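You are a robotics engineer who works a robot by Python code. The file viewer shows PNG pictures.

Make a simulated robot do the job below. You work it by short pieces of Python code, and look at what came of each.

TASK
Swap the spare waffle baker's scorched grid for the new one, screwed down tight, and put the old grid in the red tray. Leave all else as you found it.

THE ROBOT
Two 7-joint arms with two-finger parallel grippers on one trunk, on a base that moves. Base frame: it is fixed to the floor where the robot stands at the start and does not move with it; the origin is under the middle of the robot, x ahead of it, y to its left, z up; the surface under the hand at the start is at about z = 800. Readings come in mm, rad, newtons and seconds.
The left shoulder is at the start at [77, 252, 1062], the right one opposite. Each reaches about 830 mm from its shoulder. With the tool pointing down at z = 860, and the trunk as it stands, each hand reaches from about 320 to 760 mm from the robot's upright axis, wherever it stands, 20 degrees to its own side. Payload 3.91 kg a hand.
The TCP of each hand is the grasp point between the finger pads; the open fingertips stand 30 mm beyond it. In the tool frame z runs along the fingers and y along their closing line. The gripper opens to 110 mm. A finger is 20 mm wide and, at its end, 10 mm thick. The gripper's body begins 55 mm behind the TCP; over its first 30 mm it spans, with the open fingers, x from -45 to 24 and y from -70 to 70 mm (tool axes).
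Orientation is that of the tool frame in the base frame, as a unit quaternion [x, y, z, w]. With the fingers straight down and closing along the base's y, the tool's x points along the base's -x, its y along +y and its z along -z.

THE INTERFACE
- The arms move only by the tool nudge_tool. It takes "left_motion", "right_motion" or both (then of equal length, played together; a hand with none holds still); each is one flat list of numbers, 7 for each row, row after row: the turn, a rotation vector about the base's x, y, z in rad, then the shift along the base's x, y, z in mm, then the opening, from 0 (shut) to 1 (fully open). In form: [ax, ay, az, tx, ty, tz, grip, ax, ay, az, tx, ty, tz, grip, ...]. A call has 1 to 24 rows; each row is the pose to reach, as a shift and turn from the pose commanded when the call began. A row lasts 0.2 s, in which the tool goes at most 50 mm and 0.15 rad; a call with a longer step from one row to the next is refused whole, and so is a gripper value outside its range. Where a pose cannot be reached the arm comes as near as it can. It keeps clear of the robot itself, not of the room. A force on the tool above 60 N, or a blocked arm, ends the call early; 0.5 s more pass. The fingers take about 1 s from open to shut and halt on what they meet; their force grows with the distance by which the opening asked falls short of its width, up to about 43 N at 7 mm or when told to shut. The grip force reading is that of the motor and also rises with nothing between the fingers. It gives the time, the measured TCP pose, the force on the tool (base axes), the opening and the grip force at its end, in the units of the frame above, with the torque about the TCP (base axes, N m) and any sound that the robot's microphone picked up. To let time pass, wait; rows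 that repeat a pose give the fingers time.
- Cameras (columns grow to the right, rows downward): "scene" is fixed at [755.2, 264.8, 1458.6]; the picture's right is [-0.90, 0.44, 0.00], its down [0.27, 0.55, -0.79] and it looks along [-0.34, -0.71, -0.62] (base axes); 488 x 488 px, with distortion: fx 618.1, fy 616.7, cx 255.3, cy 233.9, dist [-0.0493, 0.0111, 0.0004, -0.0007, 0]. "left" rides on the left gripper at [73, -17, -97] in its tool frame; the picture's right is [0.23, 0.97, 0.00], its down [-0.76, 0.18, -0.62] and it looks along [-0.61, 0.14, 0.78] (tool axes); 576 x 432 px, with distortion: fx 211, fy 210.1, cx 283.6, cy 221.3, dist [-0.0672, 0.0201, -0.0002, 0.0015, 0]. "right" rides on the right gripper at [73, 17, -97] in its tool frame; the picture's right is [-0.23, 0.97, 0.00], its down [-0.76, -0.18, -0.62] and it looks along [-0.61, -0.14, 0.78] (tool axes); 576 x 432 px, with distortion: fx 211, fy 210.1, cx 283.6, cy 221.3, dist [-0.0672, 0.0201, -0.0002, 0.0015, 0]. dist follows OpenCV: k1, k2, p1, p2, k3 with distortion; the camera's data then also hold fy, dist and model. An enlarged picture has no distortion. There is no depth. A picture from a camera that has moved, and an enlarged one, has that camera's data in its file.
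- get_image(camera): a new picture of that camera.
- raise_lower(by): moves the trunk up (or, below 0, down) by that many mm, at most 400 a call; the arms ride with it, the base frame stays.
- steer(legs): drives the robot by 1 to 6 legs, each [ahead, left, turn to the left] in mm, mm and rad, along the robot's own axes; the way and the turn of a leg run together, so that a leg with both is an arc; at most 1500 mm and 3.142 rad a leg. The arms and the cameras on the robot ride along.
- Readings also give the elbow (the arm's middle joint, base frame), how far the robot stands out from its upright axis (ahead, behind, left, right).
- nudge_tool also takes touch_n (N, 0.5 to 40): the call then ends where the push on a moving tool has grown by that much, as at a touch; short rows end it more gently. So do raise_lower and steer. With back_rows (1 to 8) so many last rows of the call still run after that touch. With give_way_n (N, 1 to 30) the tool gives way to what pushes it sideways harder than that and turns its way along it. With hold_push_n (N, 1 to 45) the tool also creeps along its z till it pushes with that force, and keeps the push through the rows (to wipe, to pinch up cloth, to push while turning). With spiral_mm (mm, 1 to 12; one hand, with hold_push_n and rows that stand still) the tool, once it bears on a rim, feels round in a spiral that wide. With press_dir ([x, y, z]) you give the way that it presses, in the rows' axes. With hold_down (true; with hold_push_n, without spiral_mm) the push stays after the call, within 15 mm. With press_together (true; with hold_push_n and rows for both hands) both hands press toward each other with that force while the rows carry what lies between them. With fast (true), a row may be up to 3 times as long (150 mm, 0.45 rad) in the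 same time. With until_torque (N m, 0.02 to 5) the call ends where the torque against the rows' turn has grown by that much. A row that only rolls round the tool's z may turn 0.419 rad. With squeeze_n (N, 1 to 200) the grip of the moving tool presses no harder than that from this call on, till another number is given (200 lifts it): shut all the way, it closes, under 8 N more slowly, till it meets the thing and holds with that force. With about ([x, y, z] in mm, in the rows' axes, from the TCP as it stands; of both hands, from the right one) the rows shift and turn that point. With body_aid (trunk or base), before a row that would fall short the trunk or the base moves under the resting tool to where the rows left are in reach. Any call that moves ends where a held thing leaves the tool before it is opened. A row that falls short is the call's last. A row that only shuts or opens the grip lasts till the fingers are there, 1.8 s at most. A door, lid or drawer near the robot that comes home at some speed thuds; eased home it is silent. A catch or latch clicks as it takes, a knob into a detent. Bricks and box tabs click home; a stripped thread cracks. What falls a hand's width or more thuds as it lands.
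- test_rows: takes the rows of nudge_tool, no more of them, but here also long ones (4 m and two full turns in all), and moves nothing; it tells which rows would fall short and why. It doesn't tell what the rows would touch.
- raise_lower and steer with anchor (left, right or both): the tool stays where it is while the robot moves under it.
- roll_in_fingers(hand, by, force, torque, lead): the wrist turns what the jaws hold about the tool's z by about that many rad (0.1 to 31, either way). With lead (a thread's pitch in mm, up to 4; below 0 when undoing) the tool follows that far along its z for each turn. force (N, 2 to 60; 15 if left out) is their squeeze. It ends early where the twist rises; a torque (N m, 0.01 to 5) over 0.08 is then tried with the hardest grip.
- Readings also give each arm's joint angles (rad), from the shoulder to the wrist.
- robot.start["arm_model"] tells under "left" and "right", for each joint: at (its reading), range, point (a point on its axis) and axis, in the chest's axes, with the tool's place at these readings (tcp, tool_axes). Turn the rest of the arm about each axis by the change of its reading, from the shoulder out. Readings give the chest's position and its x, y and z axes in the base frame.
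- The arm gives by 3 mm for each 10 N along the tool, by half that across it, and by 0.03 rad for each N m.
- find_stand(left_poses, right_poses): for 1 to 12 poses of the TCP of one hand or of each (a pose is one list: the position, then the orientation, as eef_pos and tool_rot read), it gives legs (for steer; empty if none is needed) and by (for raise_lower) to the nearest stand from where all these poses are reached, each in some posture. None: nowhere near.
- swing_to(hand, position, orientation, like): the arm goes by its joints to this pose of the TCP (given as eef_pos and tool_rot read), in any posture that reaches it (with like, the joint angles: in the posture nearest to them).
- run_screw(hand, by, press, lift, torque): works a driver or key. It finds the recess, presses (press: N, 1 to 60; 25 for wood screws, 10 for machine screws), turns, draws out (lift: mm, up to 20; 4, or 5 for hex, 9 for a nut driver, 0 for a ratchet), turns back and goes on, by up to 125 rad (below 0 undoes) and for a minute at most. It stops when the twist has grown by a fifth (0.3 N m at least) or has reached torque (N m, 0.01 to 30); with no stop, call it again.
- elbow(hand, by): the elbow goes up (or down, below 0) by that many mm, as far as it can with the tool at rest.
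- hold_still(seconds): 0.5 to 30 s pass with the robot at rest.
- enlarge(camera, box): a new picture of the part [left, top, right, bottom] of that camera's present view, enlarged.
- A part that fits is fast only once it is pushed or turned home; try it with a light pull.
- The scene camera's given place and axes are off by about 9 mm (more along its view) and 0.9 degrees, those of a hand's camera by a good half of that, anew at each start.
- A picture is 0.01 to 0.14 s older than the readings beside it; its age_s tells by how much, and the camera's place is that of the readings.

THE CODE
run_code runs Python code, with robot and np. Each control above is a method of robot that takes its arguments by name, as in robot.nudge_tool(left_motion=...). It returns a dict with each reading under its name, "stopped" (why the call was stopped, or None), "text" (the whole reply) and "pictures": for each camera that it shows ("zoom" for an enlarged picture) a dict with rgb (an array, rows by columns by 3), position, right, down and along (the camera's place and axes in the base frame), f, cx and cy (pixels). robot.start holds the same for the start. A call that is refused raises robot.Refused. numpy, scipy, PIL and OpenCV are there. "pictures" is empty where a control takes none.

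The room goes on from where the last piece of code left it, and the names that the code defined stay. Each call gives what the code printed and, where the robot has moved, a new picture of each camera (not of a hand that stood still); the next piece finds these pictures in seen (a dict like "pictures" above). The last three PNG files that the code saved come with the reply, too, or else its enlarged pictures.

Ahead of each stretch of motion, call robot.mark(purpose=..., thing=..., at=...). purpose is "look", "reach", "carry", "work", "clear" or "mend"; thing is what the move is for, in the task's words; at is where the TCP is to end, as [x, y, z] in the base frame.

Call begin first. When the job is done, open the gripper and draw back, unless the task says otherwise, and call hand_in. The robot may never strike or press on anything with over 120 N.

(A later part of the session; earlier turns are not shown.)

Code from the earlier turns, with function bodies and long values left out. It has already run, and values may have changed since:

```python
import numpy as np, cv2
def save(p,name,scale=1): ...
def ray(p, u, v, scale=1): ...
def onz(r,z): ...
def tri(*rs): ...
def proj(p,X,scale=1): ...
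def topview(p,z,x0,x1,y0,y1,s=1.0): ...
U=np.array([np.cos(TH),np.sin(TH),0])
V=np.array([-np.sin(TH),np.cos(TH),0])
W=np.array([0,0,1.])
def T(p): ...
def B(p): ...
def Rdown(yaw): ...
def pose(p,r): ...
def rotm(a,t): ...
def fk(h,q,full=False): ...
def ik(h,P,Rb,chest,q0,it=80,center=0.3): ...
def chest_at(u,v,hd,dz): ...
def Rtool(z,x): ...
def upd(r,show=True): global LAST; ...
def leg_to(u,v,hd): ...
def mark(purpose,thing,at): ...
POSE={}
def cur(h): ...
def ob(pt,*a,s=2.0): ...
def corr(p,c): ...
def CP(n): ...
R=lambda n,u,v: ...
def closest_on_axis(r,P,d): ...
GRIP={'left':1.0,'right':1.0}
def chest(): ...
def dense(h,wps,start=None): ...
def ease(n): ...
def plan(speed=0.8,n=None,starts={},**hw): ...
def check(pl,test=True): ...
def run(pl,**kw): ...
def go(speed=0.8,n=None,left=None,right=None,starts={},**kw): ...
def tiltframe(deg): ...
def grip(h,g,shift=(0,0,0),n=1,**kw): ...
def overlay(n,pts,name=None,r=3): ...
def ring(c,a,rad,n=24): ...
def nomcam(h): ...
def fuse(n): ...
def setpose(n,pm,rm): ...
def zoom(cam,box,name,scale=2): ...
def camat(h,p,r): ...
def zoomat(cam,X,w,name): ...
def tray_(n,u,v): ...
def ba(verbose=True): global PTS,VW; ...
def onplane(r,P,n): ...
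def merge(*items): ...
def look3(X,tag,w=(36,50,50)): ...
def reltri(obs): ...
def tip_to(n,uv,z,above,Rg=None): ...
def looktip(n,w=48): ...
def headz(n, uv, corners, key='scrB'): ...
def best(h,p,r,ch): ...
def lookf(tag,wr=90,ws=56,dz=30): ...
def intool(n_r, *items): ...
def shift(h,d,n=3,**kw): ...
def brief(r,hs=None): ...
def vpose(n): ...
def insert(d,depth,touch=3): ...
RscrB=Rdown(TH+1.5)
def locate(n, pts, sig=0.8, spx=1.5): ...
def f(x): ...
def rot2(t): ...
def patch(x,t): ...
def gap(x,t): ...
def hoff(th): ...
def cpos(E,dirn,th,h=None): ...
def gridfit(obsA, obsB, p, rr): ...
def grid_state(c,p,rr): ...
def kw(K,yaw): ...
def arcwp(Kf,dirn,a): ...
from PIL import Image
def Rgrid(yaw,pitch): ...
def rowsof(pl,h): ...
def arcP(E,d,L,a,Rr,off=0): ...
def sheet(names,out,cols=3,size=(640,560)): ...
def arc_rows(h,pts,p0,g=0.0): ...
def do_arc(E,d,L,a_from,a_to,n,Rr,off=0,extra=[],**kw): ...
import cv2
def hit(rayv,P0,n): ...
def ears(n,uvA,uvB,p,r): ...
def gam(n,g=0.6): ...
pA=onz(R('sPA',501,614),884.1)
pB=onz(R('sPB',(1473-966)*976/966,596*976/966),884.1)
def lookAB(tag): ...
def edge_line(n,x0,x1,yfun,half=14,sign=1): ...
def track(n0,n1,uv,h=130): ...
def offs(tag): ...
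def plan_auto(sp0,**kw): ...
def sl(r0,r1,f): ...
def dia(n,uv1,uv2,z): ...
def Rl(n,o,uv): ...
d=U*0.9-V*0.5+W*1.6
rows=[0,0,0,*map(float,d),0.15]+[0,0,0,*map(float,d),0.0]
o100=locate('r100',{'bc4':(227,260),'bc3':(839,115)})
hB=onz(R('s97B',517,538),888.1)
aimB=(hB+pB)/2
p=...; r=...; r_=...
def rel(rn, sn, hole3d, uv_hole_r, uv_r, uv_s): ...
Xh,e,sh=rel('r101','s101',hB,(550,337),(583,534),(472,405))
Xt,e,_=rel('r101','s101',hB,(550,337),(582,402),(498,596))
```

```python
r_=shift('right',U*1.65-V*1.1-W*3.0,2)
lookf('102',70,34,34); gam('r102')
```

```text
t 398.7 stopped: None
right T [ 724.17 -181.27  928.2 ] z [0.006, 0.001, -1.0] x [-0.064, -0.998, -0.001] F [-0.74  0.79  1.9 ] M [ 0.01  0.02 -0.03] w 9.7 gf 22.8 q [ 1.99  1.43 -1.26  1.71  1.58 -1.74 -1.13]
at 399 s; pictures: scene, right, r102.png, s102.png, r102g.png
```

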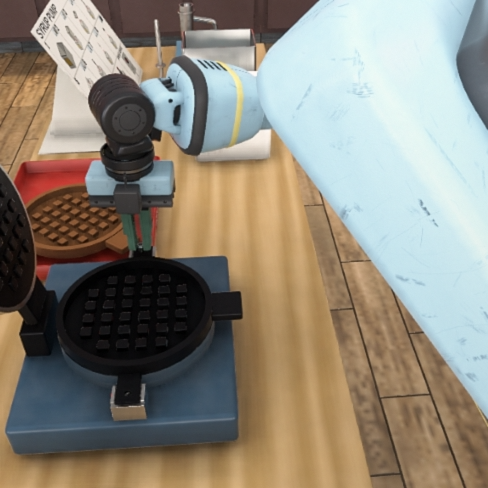

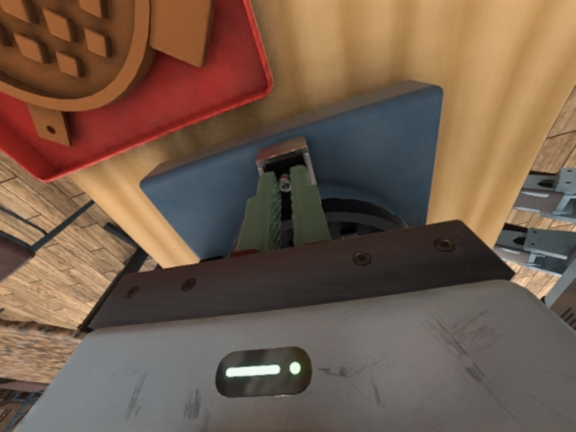

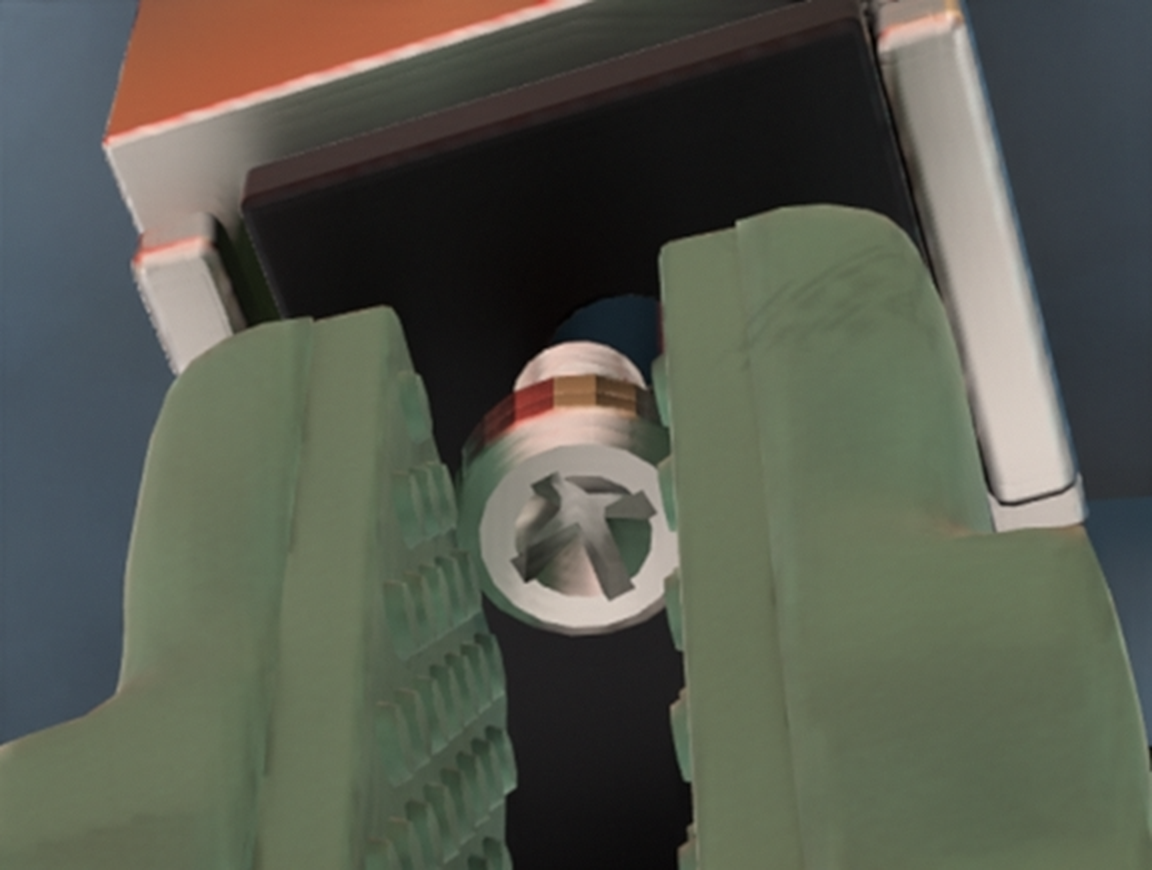

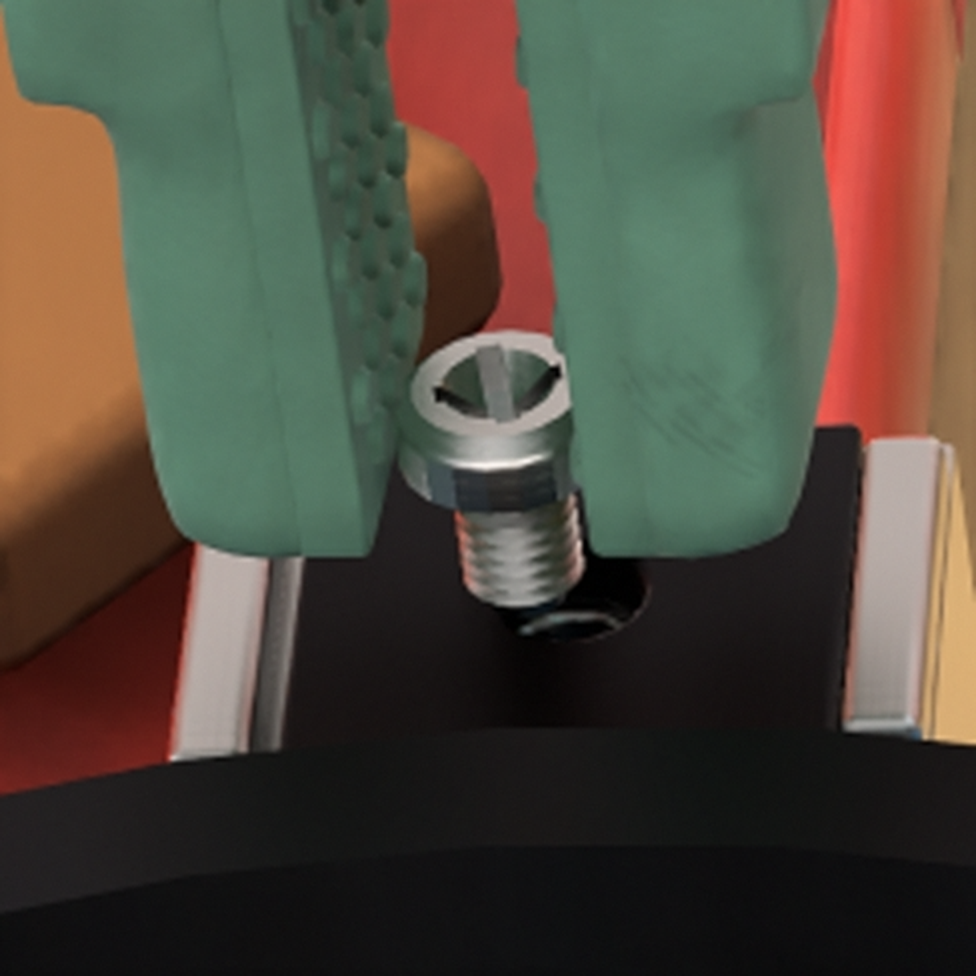

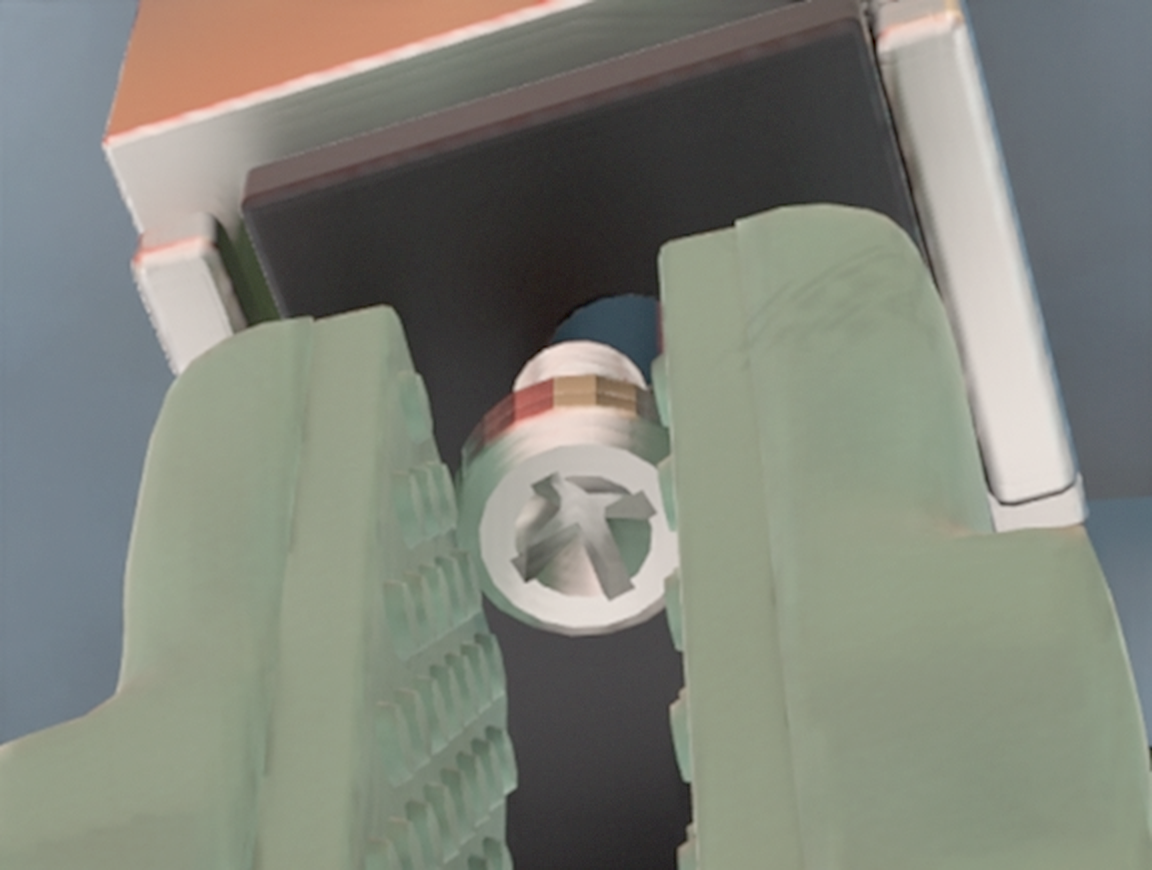

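```python
Xh,e,sh=rel('r102','s102',hB,(630,372),(583,534),(498,383)); print(T(Xh),e,T(sh)-T(np.zeros(3)))
print(T(POSE['r102'][1]),T(POSE['r101'][1]), T(aimB))
print(r_['text'])
```

```text
[ 723.07 -179.97  901.85] [0.02, 0.02] [-0.77  0.4   0.1 ]
[ 723.6  -180.86  928.42] [ 719.75 -180.51  931.36] [ 721.16 -179.82  921.5 ]
t: 398.7
left_eef_pos: [730.7, 413.0, 1108.7]
left_tool_rot: [-0.32, 0.941, -0.103, 0.034]
left_force: [-0.4, 0.2, -0.3]
left_ft_torque: [0.02, 0.01, -0.02]
left_grip_width: 31.8
left_grip_force: 43.6
left_joint angles: [2.698, 1.321, -1.347, 2.213, 2.115, -1.869, 1.969]
left_elbow: [622.0, 694.2, 1131.6]
right_eef_pos: [608.1, -433.0, 928.2]
right_tool_rot: [-0.537, 0.844, -0.002, 0.002]
right_force: [-0.4, 1.0, 1.9]
right_ft_torque: [0.02, 0.01, -0.03]
right_grip_width: 9.7
right_grip_force: 22.8
right_joint angles: [1.993, 1.433, -1.265, 1.71, 1.576, -1.738, -1.127]
right_elbow: [302.8, -401.8, 1065.5]
right joints allow a turn about the tool's z of: [4.014, -1.745]
trunk travel left (down, up): [-329.0, 185.0]
robot x, y, heading: [311.8, 196.1, -0.271]
stands out: [510.0, 311.0, 637.0, 638.0]
chest position: [370.8, 177.6, 1077.3]
chest axes: [[0.8171, -0.2274, -0.5297], [0.268, 0.9634, -0.0002], [0.5104, -0.1418, 0.8482]]
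at 399 s; pictures: none, as the robot has not moved
```

```python
r_=shift('right',-U*1.6+V*0.1-W*0.8,2)
lookf('103',70,34,34); gam('r103')
def tm(n0,n1,uv,h=60,h2=None):
    h2=h2 or h
    a=np.asarray(Image.open(n0+'.png').convert('L'),np.float32); b=np.asarray(Image.open(n1+'.png').convert('L'),np.float32)
    x,y=uv; t=a[y-h2:y+h2,x-h:x+h]
    m=cv2.matchTemplate(b,t,cv2.TM_CCOEFF_NORMED); _,mx,_,loc=cv2.minMaxLoc(m)
    return (loc[0]+h,loc[1]+h2),round(mx,2)
# landmark: cheek corner at B, fixed by the first view
_,_,sh101=rel('r101','s101',hB,(550,337),(583,534),(472,405))
o,d=R('r101',100,212); LMB=onz((o+sh101,d),887.5)
def whereB(tag,uv_r=(583,534),uv_s=None):
    uvl,m1=tm('r101','r'+tag,(100,212),85,75)
    m2=None
    if uv_s is None: uv_s,m2=tm('s101','s'+tag,(472,405),70,50)
    X,e,sh=rel('r'+tag,'s'+tag,LMB,uvl,uv_r,uv_s)
    print('head',T(X),'off post',(T(X)-T(pB))[:2],e,m1,m2,'TCP',T(POSE['r'+tag][1]+sh)); return X
whereB('102'); X=whereB('103')
```

```text
t 399.6 stopped: None
right T [ 720.41 -181.55  926.6 ] z [0.004, 0.002, -1.0] x [-0.066, -0.998, -0.002] F [ 0.39 -0.71 -0.5 ] M [ 0.   -0.01  0.  ] w 9.7 gf 22.7 q [ 1.99  1.44 -1.26  1.72  1.58 -1.74 -1.12]
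head [ 723.07 -179.92  901.82] off post [ 1.57 -0.09] [0.03, 0.03] 0.98 0.98 TCP [ 722.8  -180.38  928.42]
head [ 721.09 -179.85  900.63] off post [-0.41 -0.03] [0.04, 0.04] 0.99 0.99 TCP [ 720.85 -180.49  927.52]
at 400 s; pictures: scene, r103.png, s103.png, r103g.png
```

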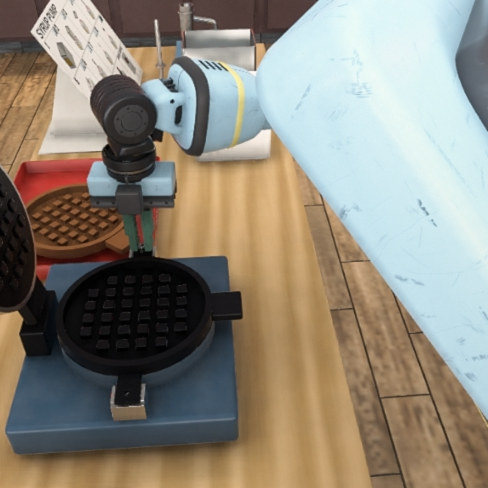

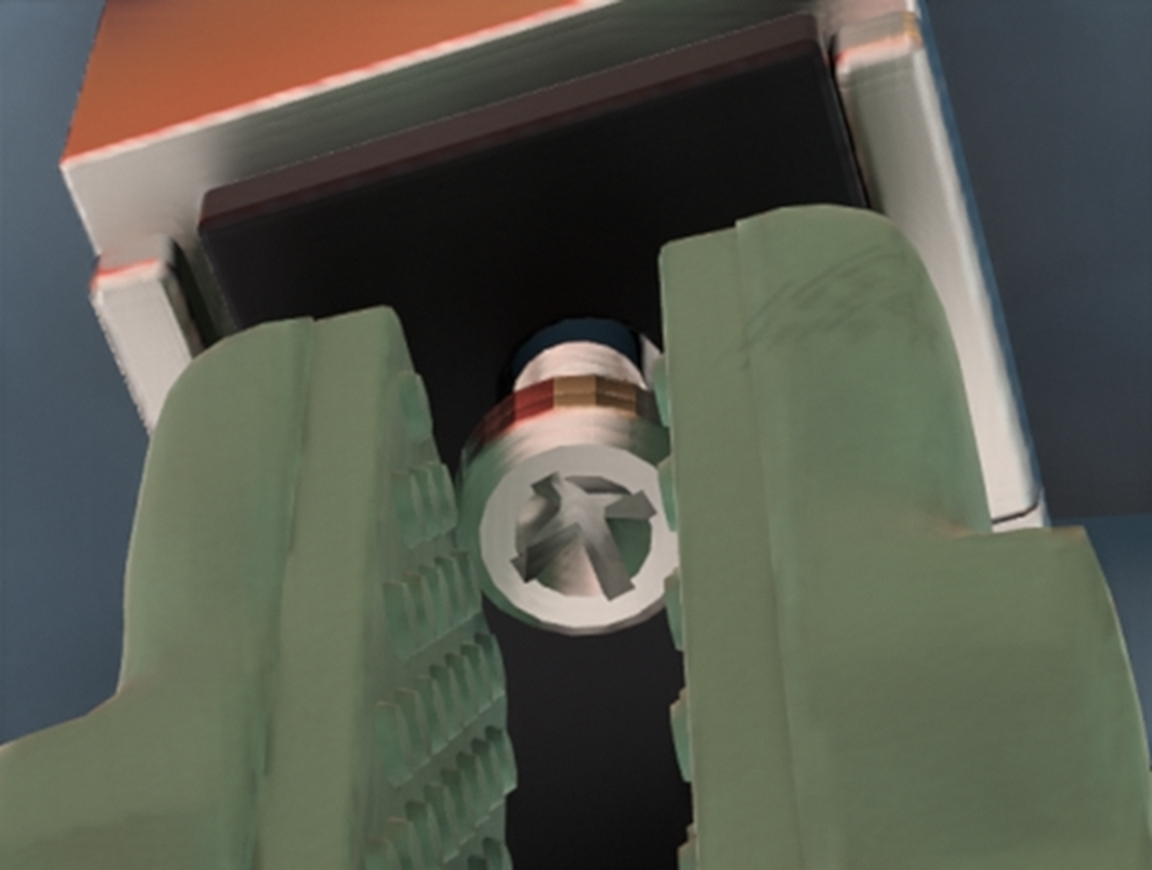

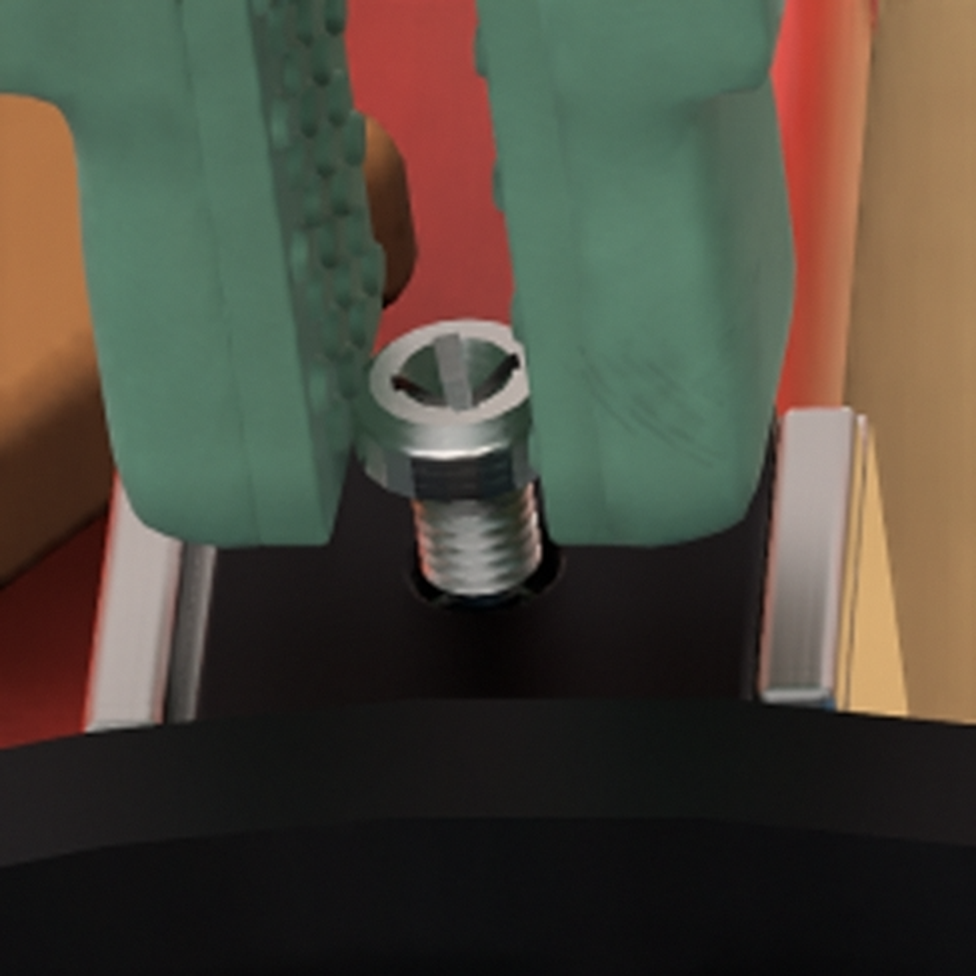

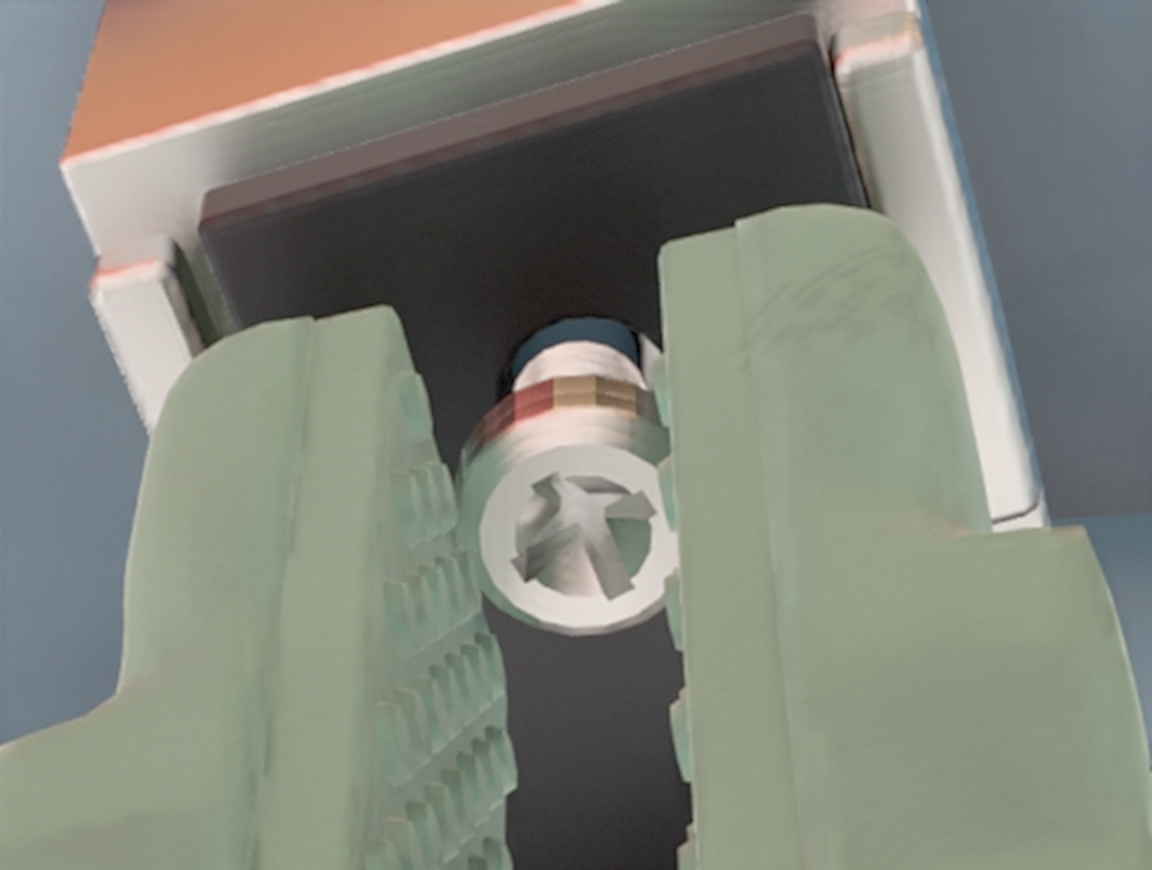

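```python
rows=[float(x) for f,z in [(0.5,1.5),(1,3),(1,4),(1,4.8),(1,5.5)] for x in [0,0,0,*(U*0.2*f-W*z),0.0]]
r_=upd(robot.nudge_tool(right_motion=rows,touch_n=3),False); brief(r_)
lookf('104',70,34,34); X=whereB('104')
```

```text
t 400.9 stopped: stopped in row 4 (right hand): the force on the tool changed by as much as was asked; the commanded pose now lies on the row's line, as far along as the tool got
right T [ 721.08 -181.62  924.1 ] z [0.004, 0.002, -1.0] x [-0.064, -0.998, -0.002] F [-0.47  1.75  0.  ] M [ 0.05 -0.04  0.  ] w 9.7 gf 23.1 q [ 1.98  1.44 -1.26  1.72  1.58 -1.72 -1.13]
  > stopped in row 4 (right hand): the force on the tool changed by as much as was asked; the commanded pose now lies on the row's line, as far along as the tool got
head [ 721.59 -179.65  897.45] off post [0.09 0.17] [0.0, 0.0] 0.97 0.98 TCP [ 721.31 -180.29  924.32]
at 401 s; pictures: scene, right, r104.png, s104.png
```

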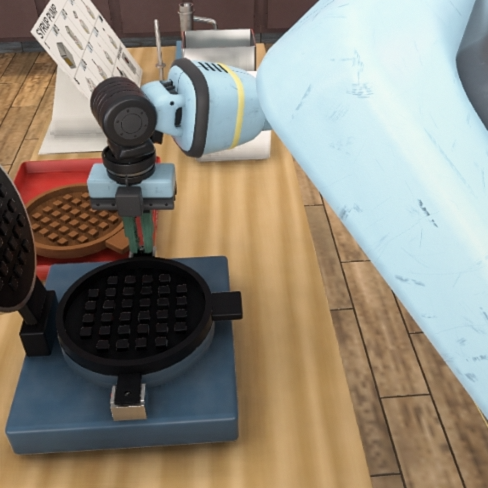

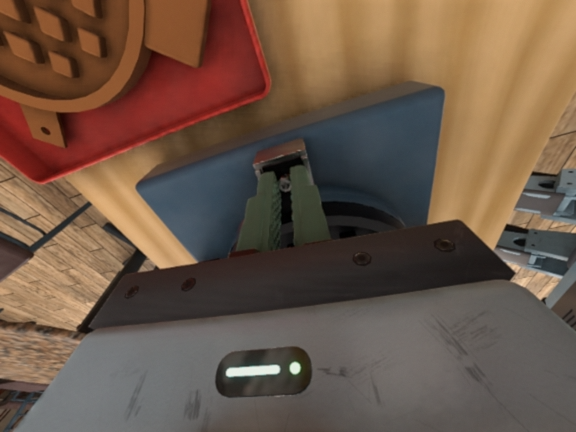

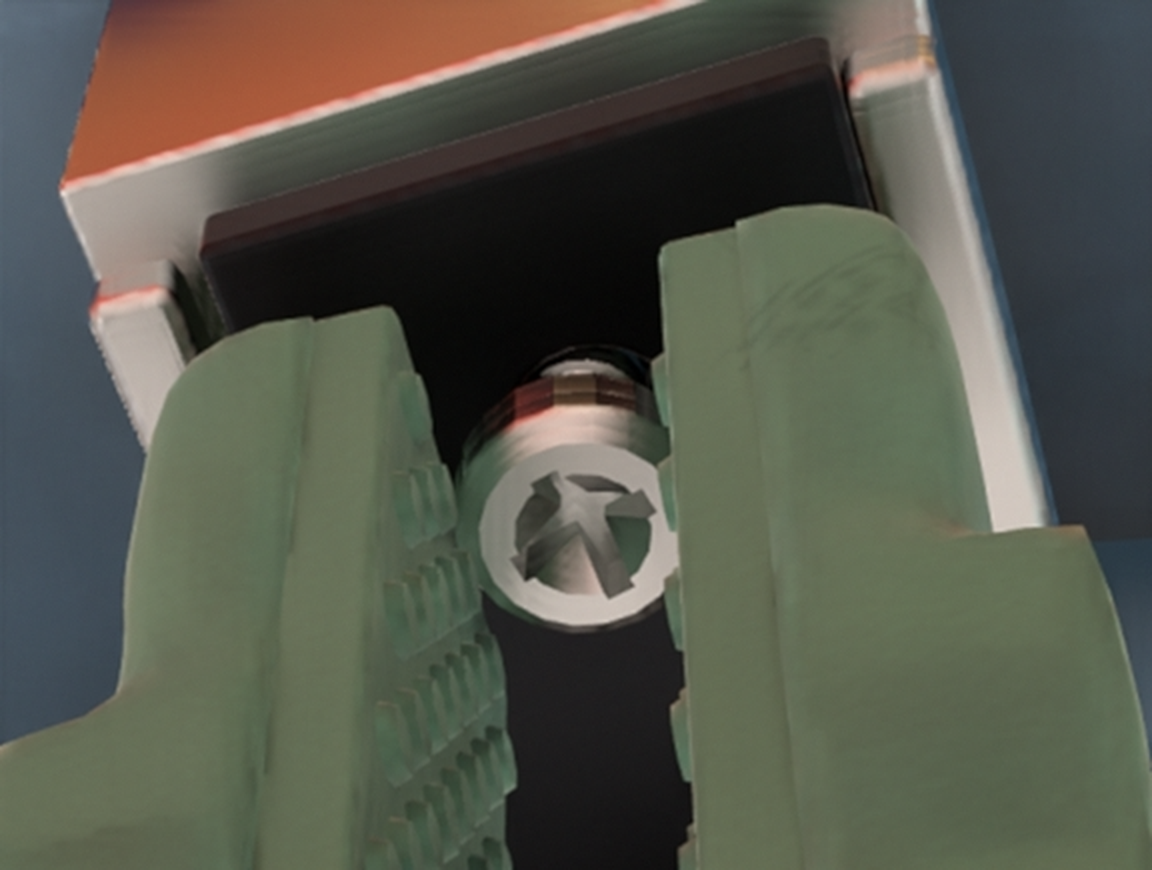

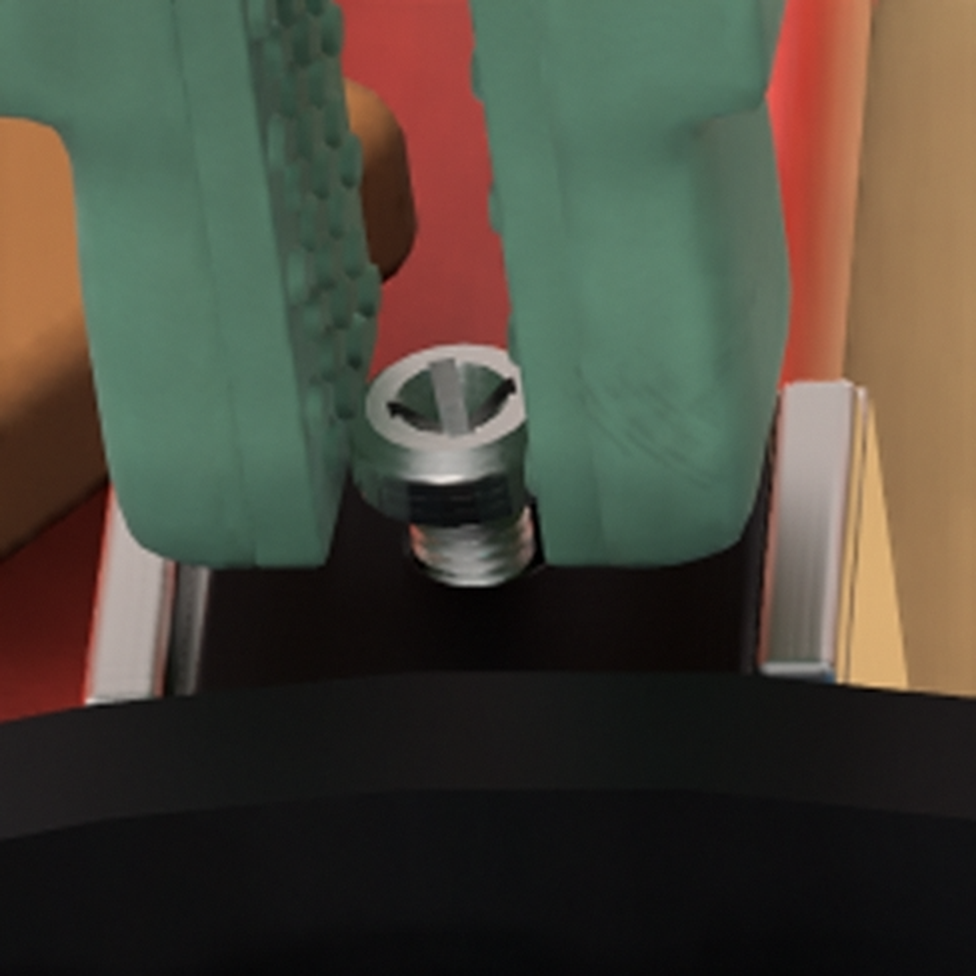

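```python
p,r=cur('right')
mark('work','screw',p-W*3.5)
r_=shift('right',V*0.3-W*0.7,1)
r_=upd(robot.roll_in_fingers(hand='right',by=6.3,force=15,lead=1.0),False); brief(r_)
print(r_['text'].split('\n')[-3:])
GRIP['right']=r_['right_grip_width']/110
lookf('105',70,34,34); lookAB('105'); sheet(['r105','s105','s105B'],'sh1',3,(660,660))
```

```text
t 401.2 stopped: None
right T [ 720.99 -181.65  924.1 ] z [0.006, 0.001, -1.0] x [-0.066, -0.998, -0.001] F [0.69 0.16 2.2 ] M [0.02 0.03 0.  ] w 9.7 gf 23.1 q [ 1.98  1.44 -1.26  1.72  1.58 -1.72 -1.13]
t 412.8 stopped: None
right T [ 722.65 -180.68  922.8 ] z [0.005, 0.004, -1.0] x [0.087, 0.996, 0.004] F [ 0.51  0.63 -0.7 ] M [ 0.04 -0.    0.02] w 17.7 gf 0.1 q [ 1.45  1.38 -0.64  1.72  1.49 -1.84  2.04]
  > fingers rolled: 6.301
  > strokes: 3
['chest axes: [[0.8167, -0.2272, -0.5305], [0.2681, 0.9634, 0.0], [0.5111, -0.1422, 0.8477]]', 'fingers rolled: 6.301', 'strokes: 3']
at 413 s; pictures: scene, right, s105Ag.png, s105Bg.png, sh1.png
```

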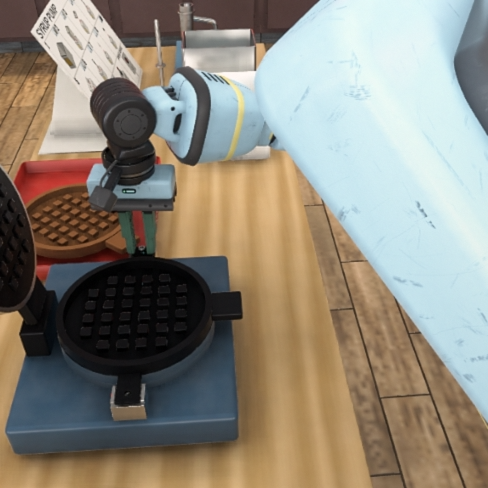

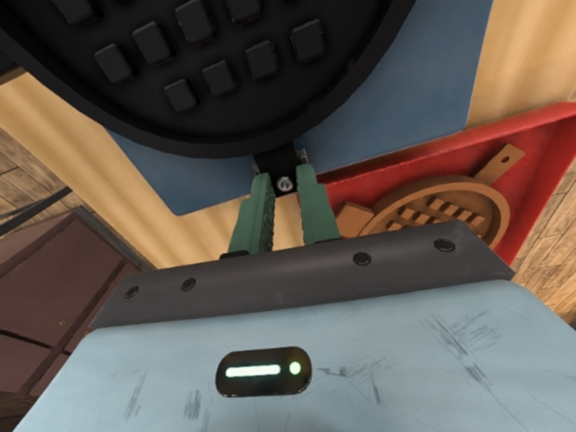

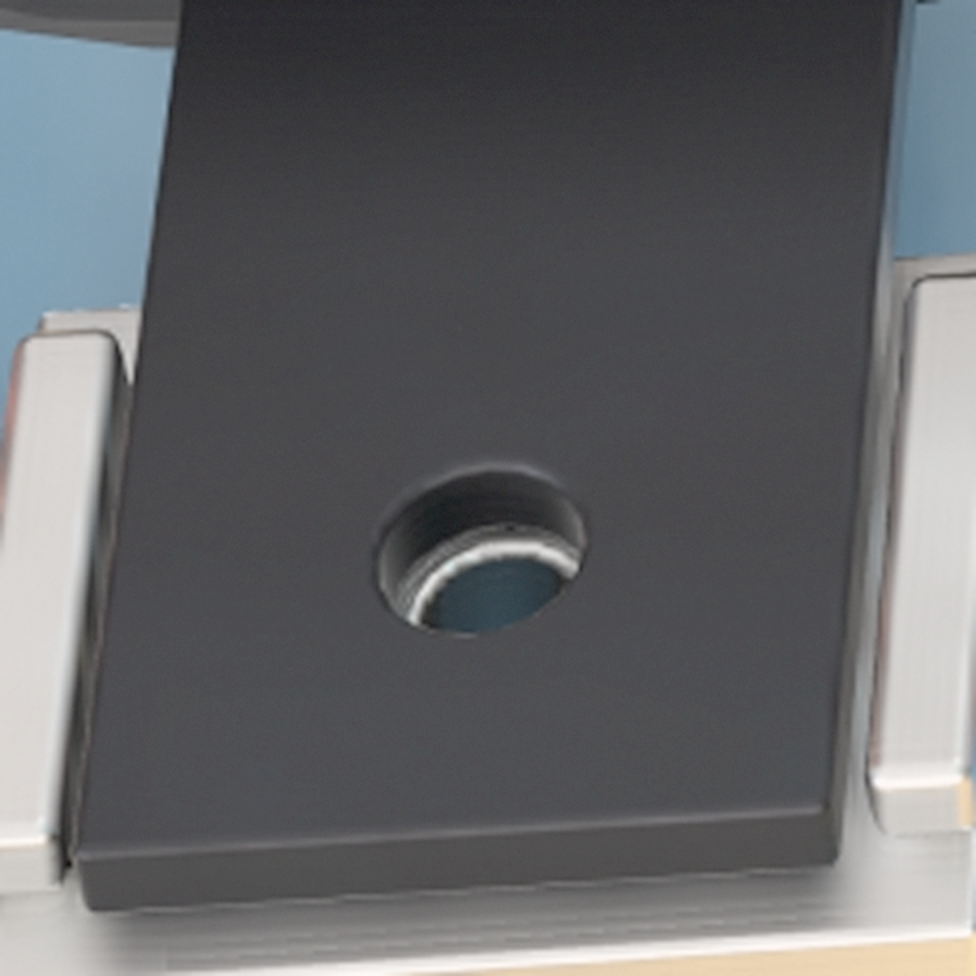

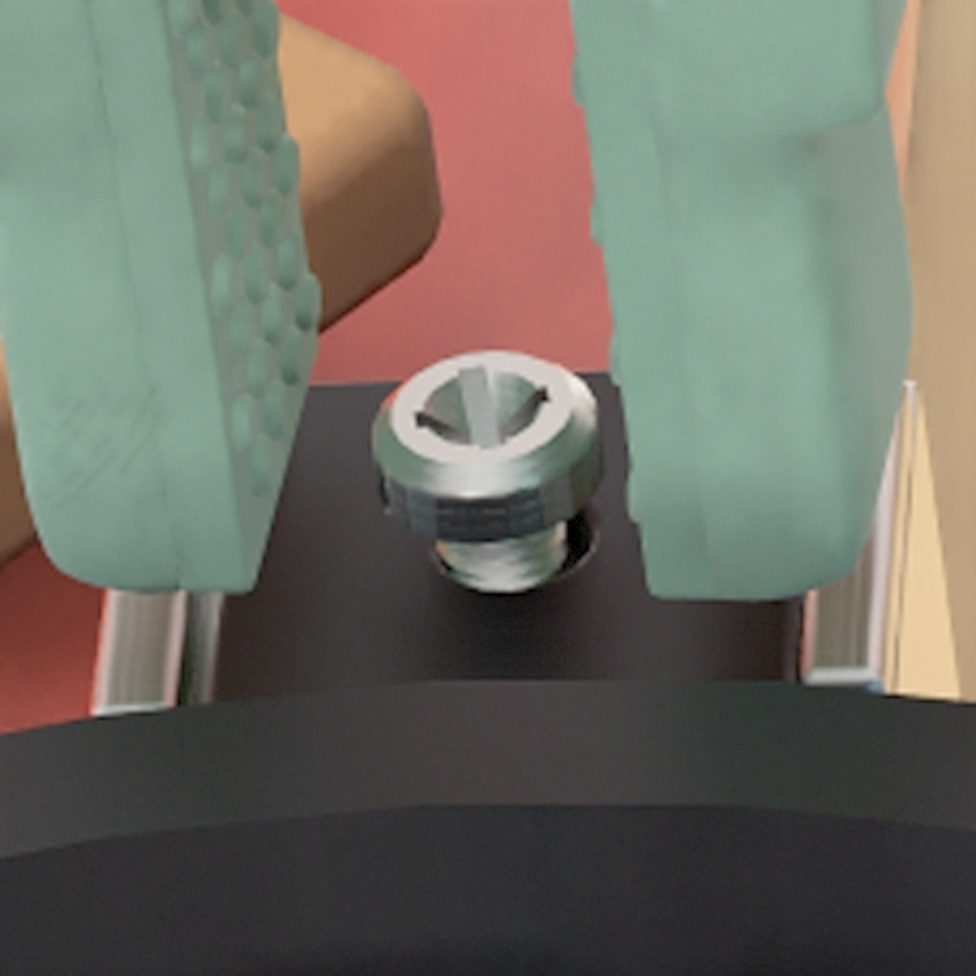

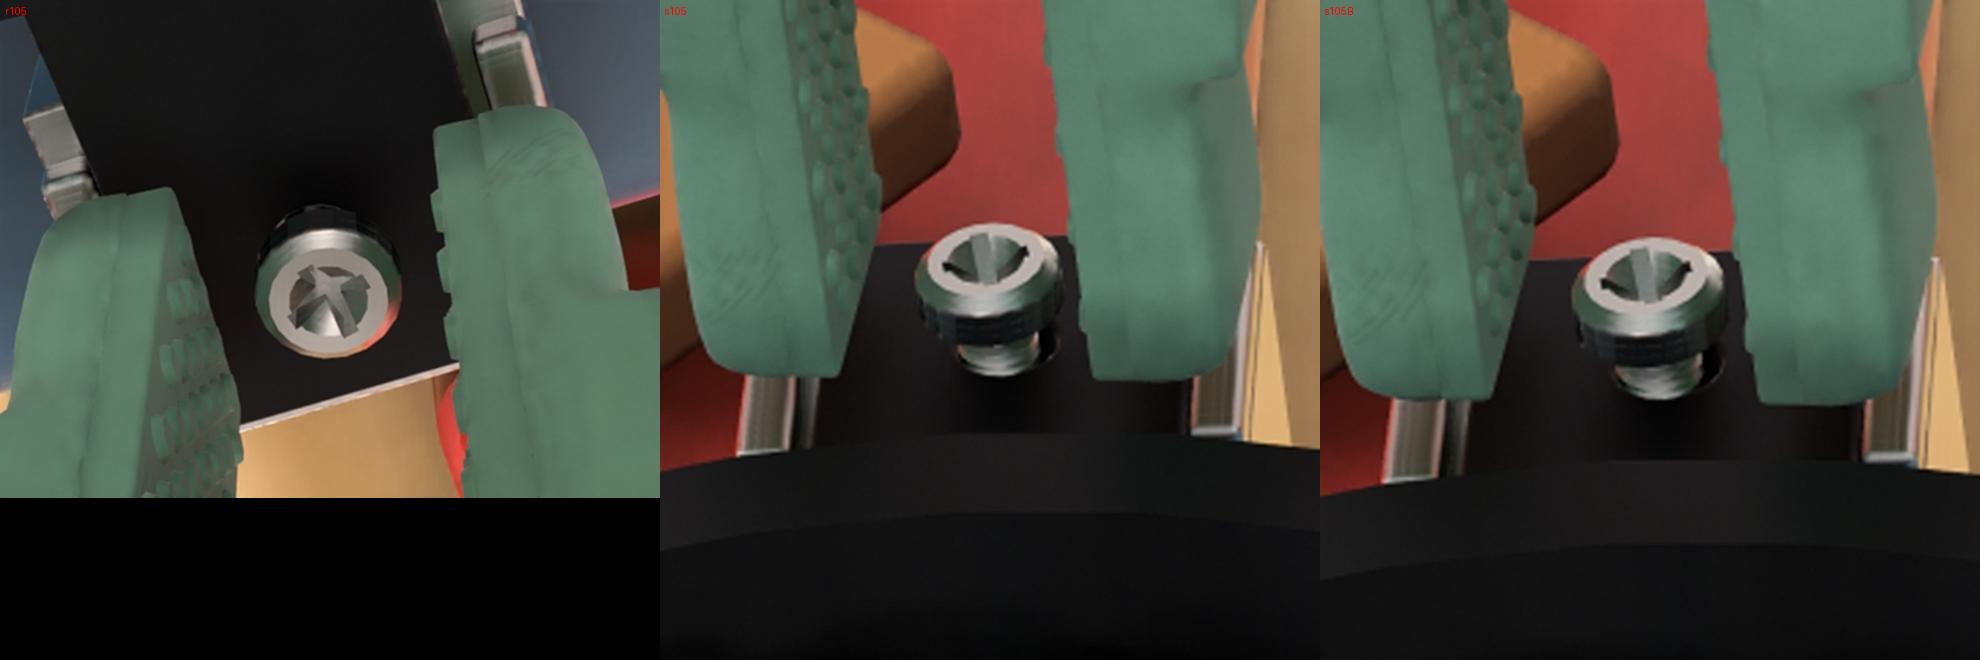

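```python
def axis_z(n,uv,P0):
    o,d=R(n,*uv); t=((P0-o)[:2]@d[:2])/(d[:2]@d[:2]); X=o+d*t
    return X[2],np.linalg.norm((X-P0)[:2])
z0=axis_z('s104',(452,396),pB); z1=axis_z('s105B',(481,407),pB); print(z0,z1,'tight ref',axis_z('sB',(455,420),pB),axis_z('sA2',(473,477),pA))
print([l for l in r_['text'].split('\n') if 'allow' in l])
if z0[0]-z1[0]>0.5:
    r_=upd(robot.roll_in_fingers(hand='right',by=15.6,force=15,lead=1.0),False); brief(r_)
    GRIP['right']=r_['right_grip_width']/110
    lookf('106',70,34,34); lookAB('106'); sheet(['r106','s106','s106B'],'sh1',3,(660,660))
```

```text
(np.float64(897.3805754811391), np.float64(0.0669377759603314)) (np.float64(896.3259975375768), np.float64(0.1218091084054517)) tight ref (np.float64(892.3577008310847), np.float64(0.06095629490613664)) (np.float64(892.2511032022948), np.float64(0.008367266533010643))
[]
t 449.1 stopped: None
right T [ 721.19 -181.89  922.  ] z [0.012, 0.004, -1.0] x [-0.002, 1.0, 0.004] F [ 0.26 -0.65 -1.1 ] M [-0.    0.03 -0.03] w 17.3 gf 0.0 q [ 1.16  1.22 -0.21  1.73  1.32 -2.01  1.91]
  > fingers rolled: 15.603
  > strokes: 6
at 449 s; pictures: scene, right, s106Ag.png, s106Bg.png, sh1.png
```

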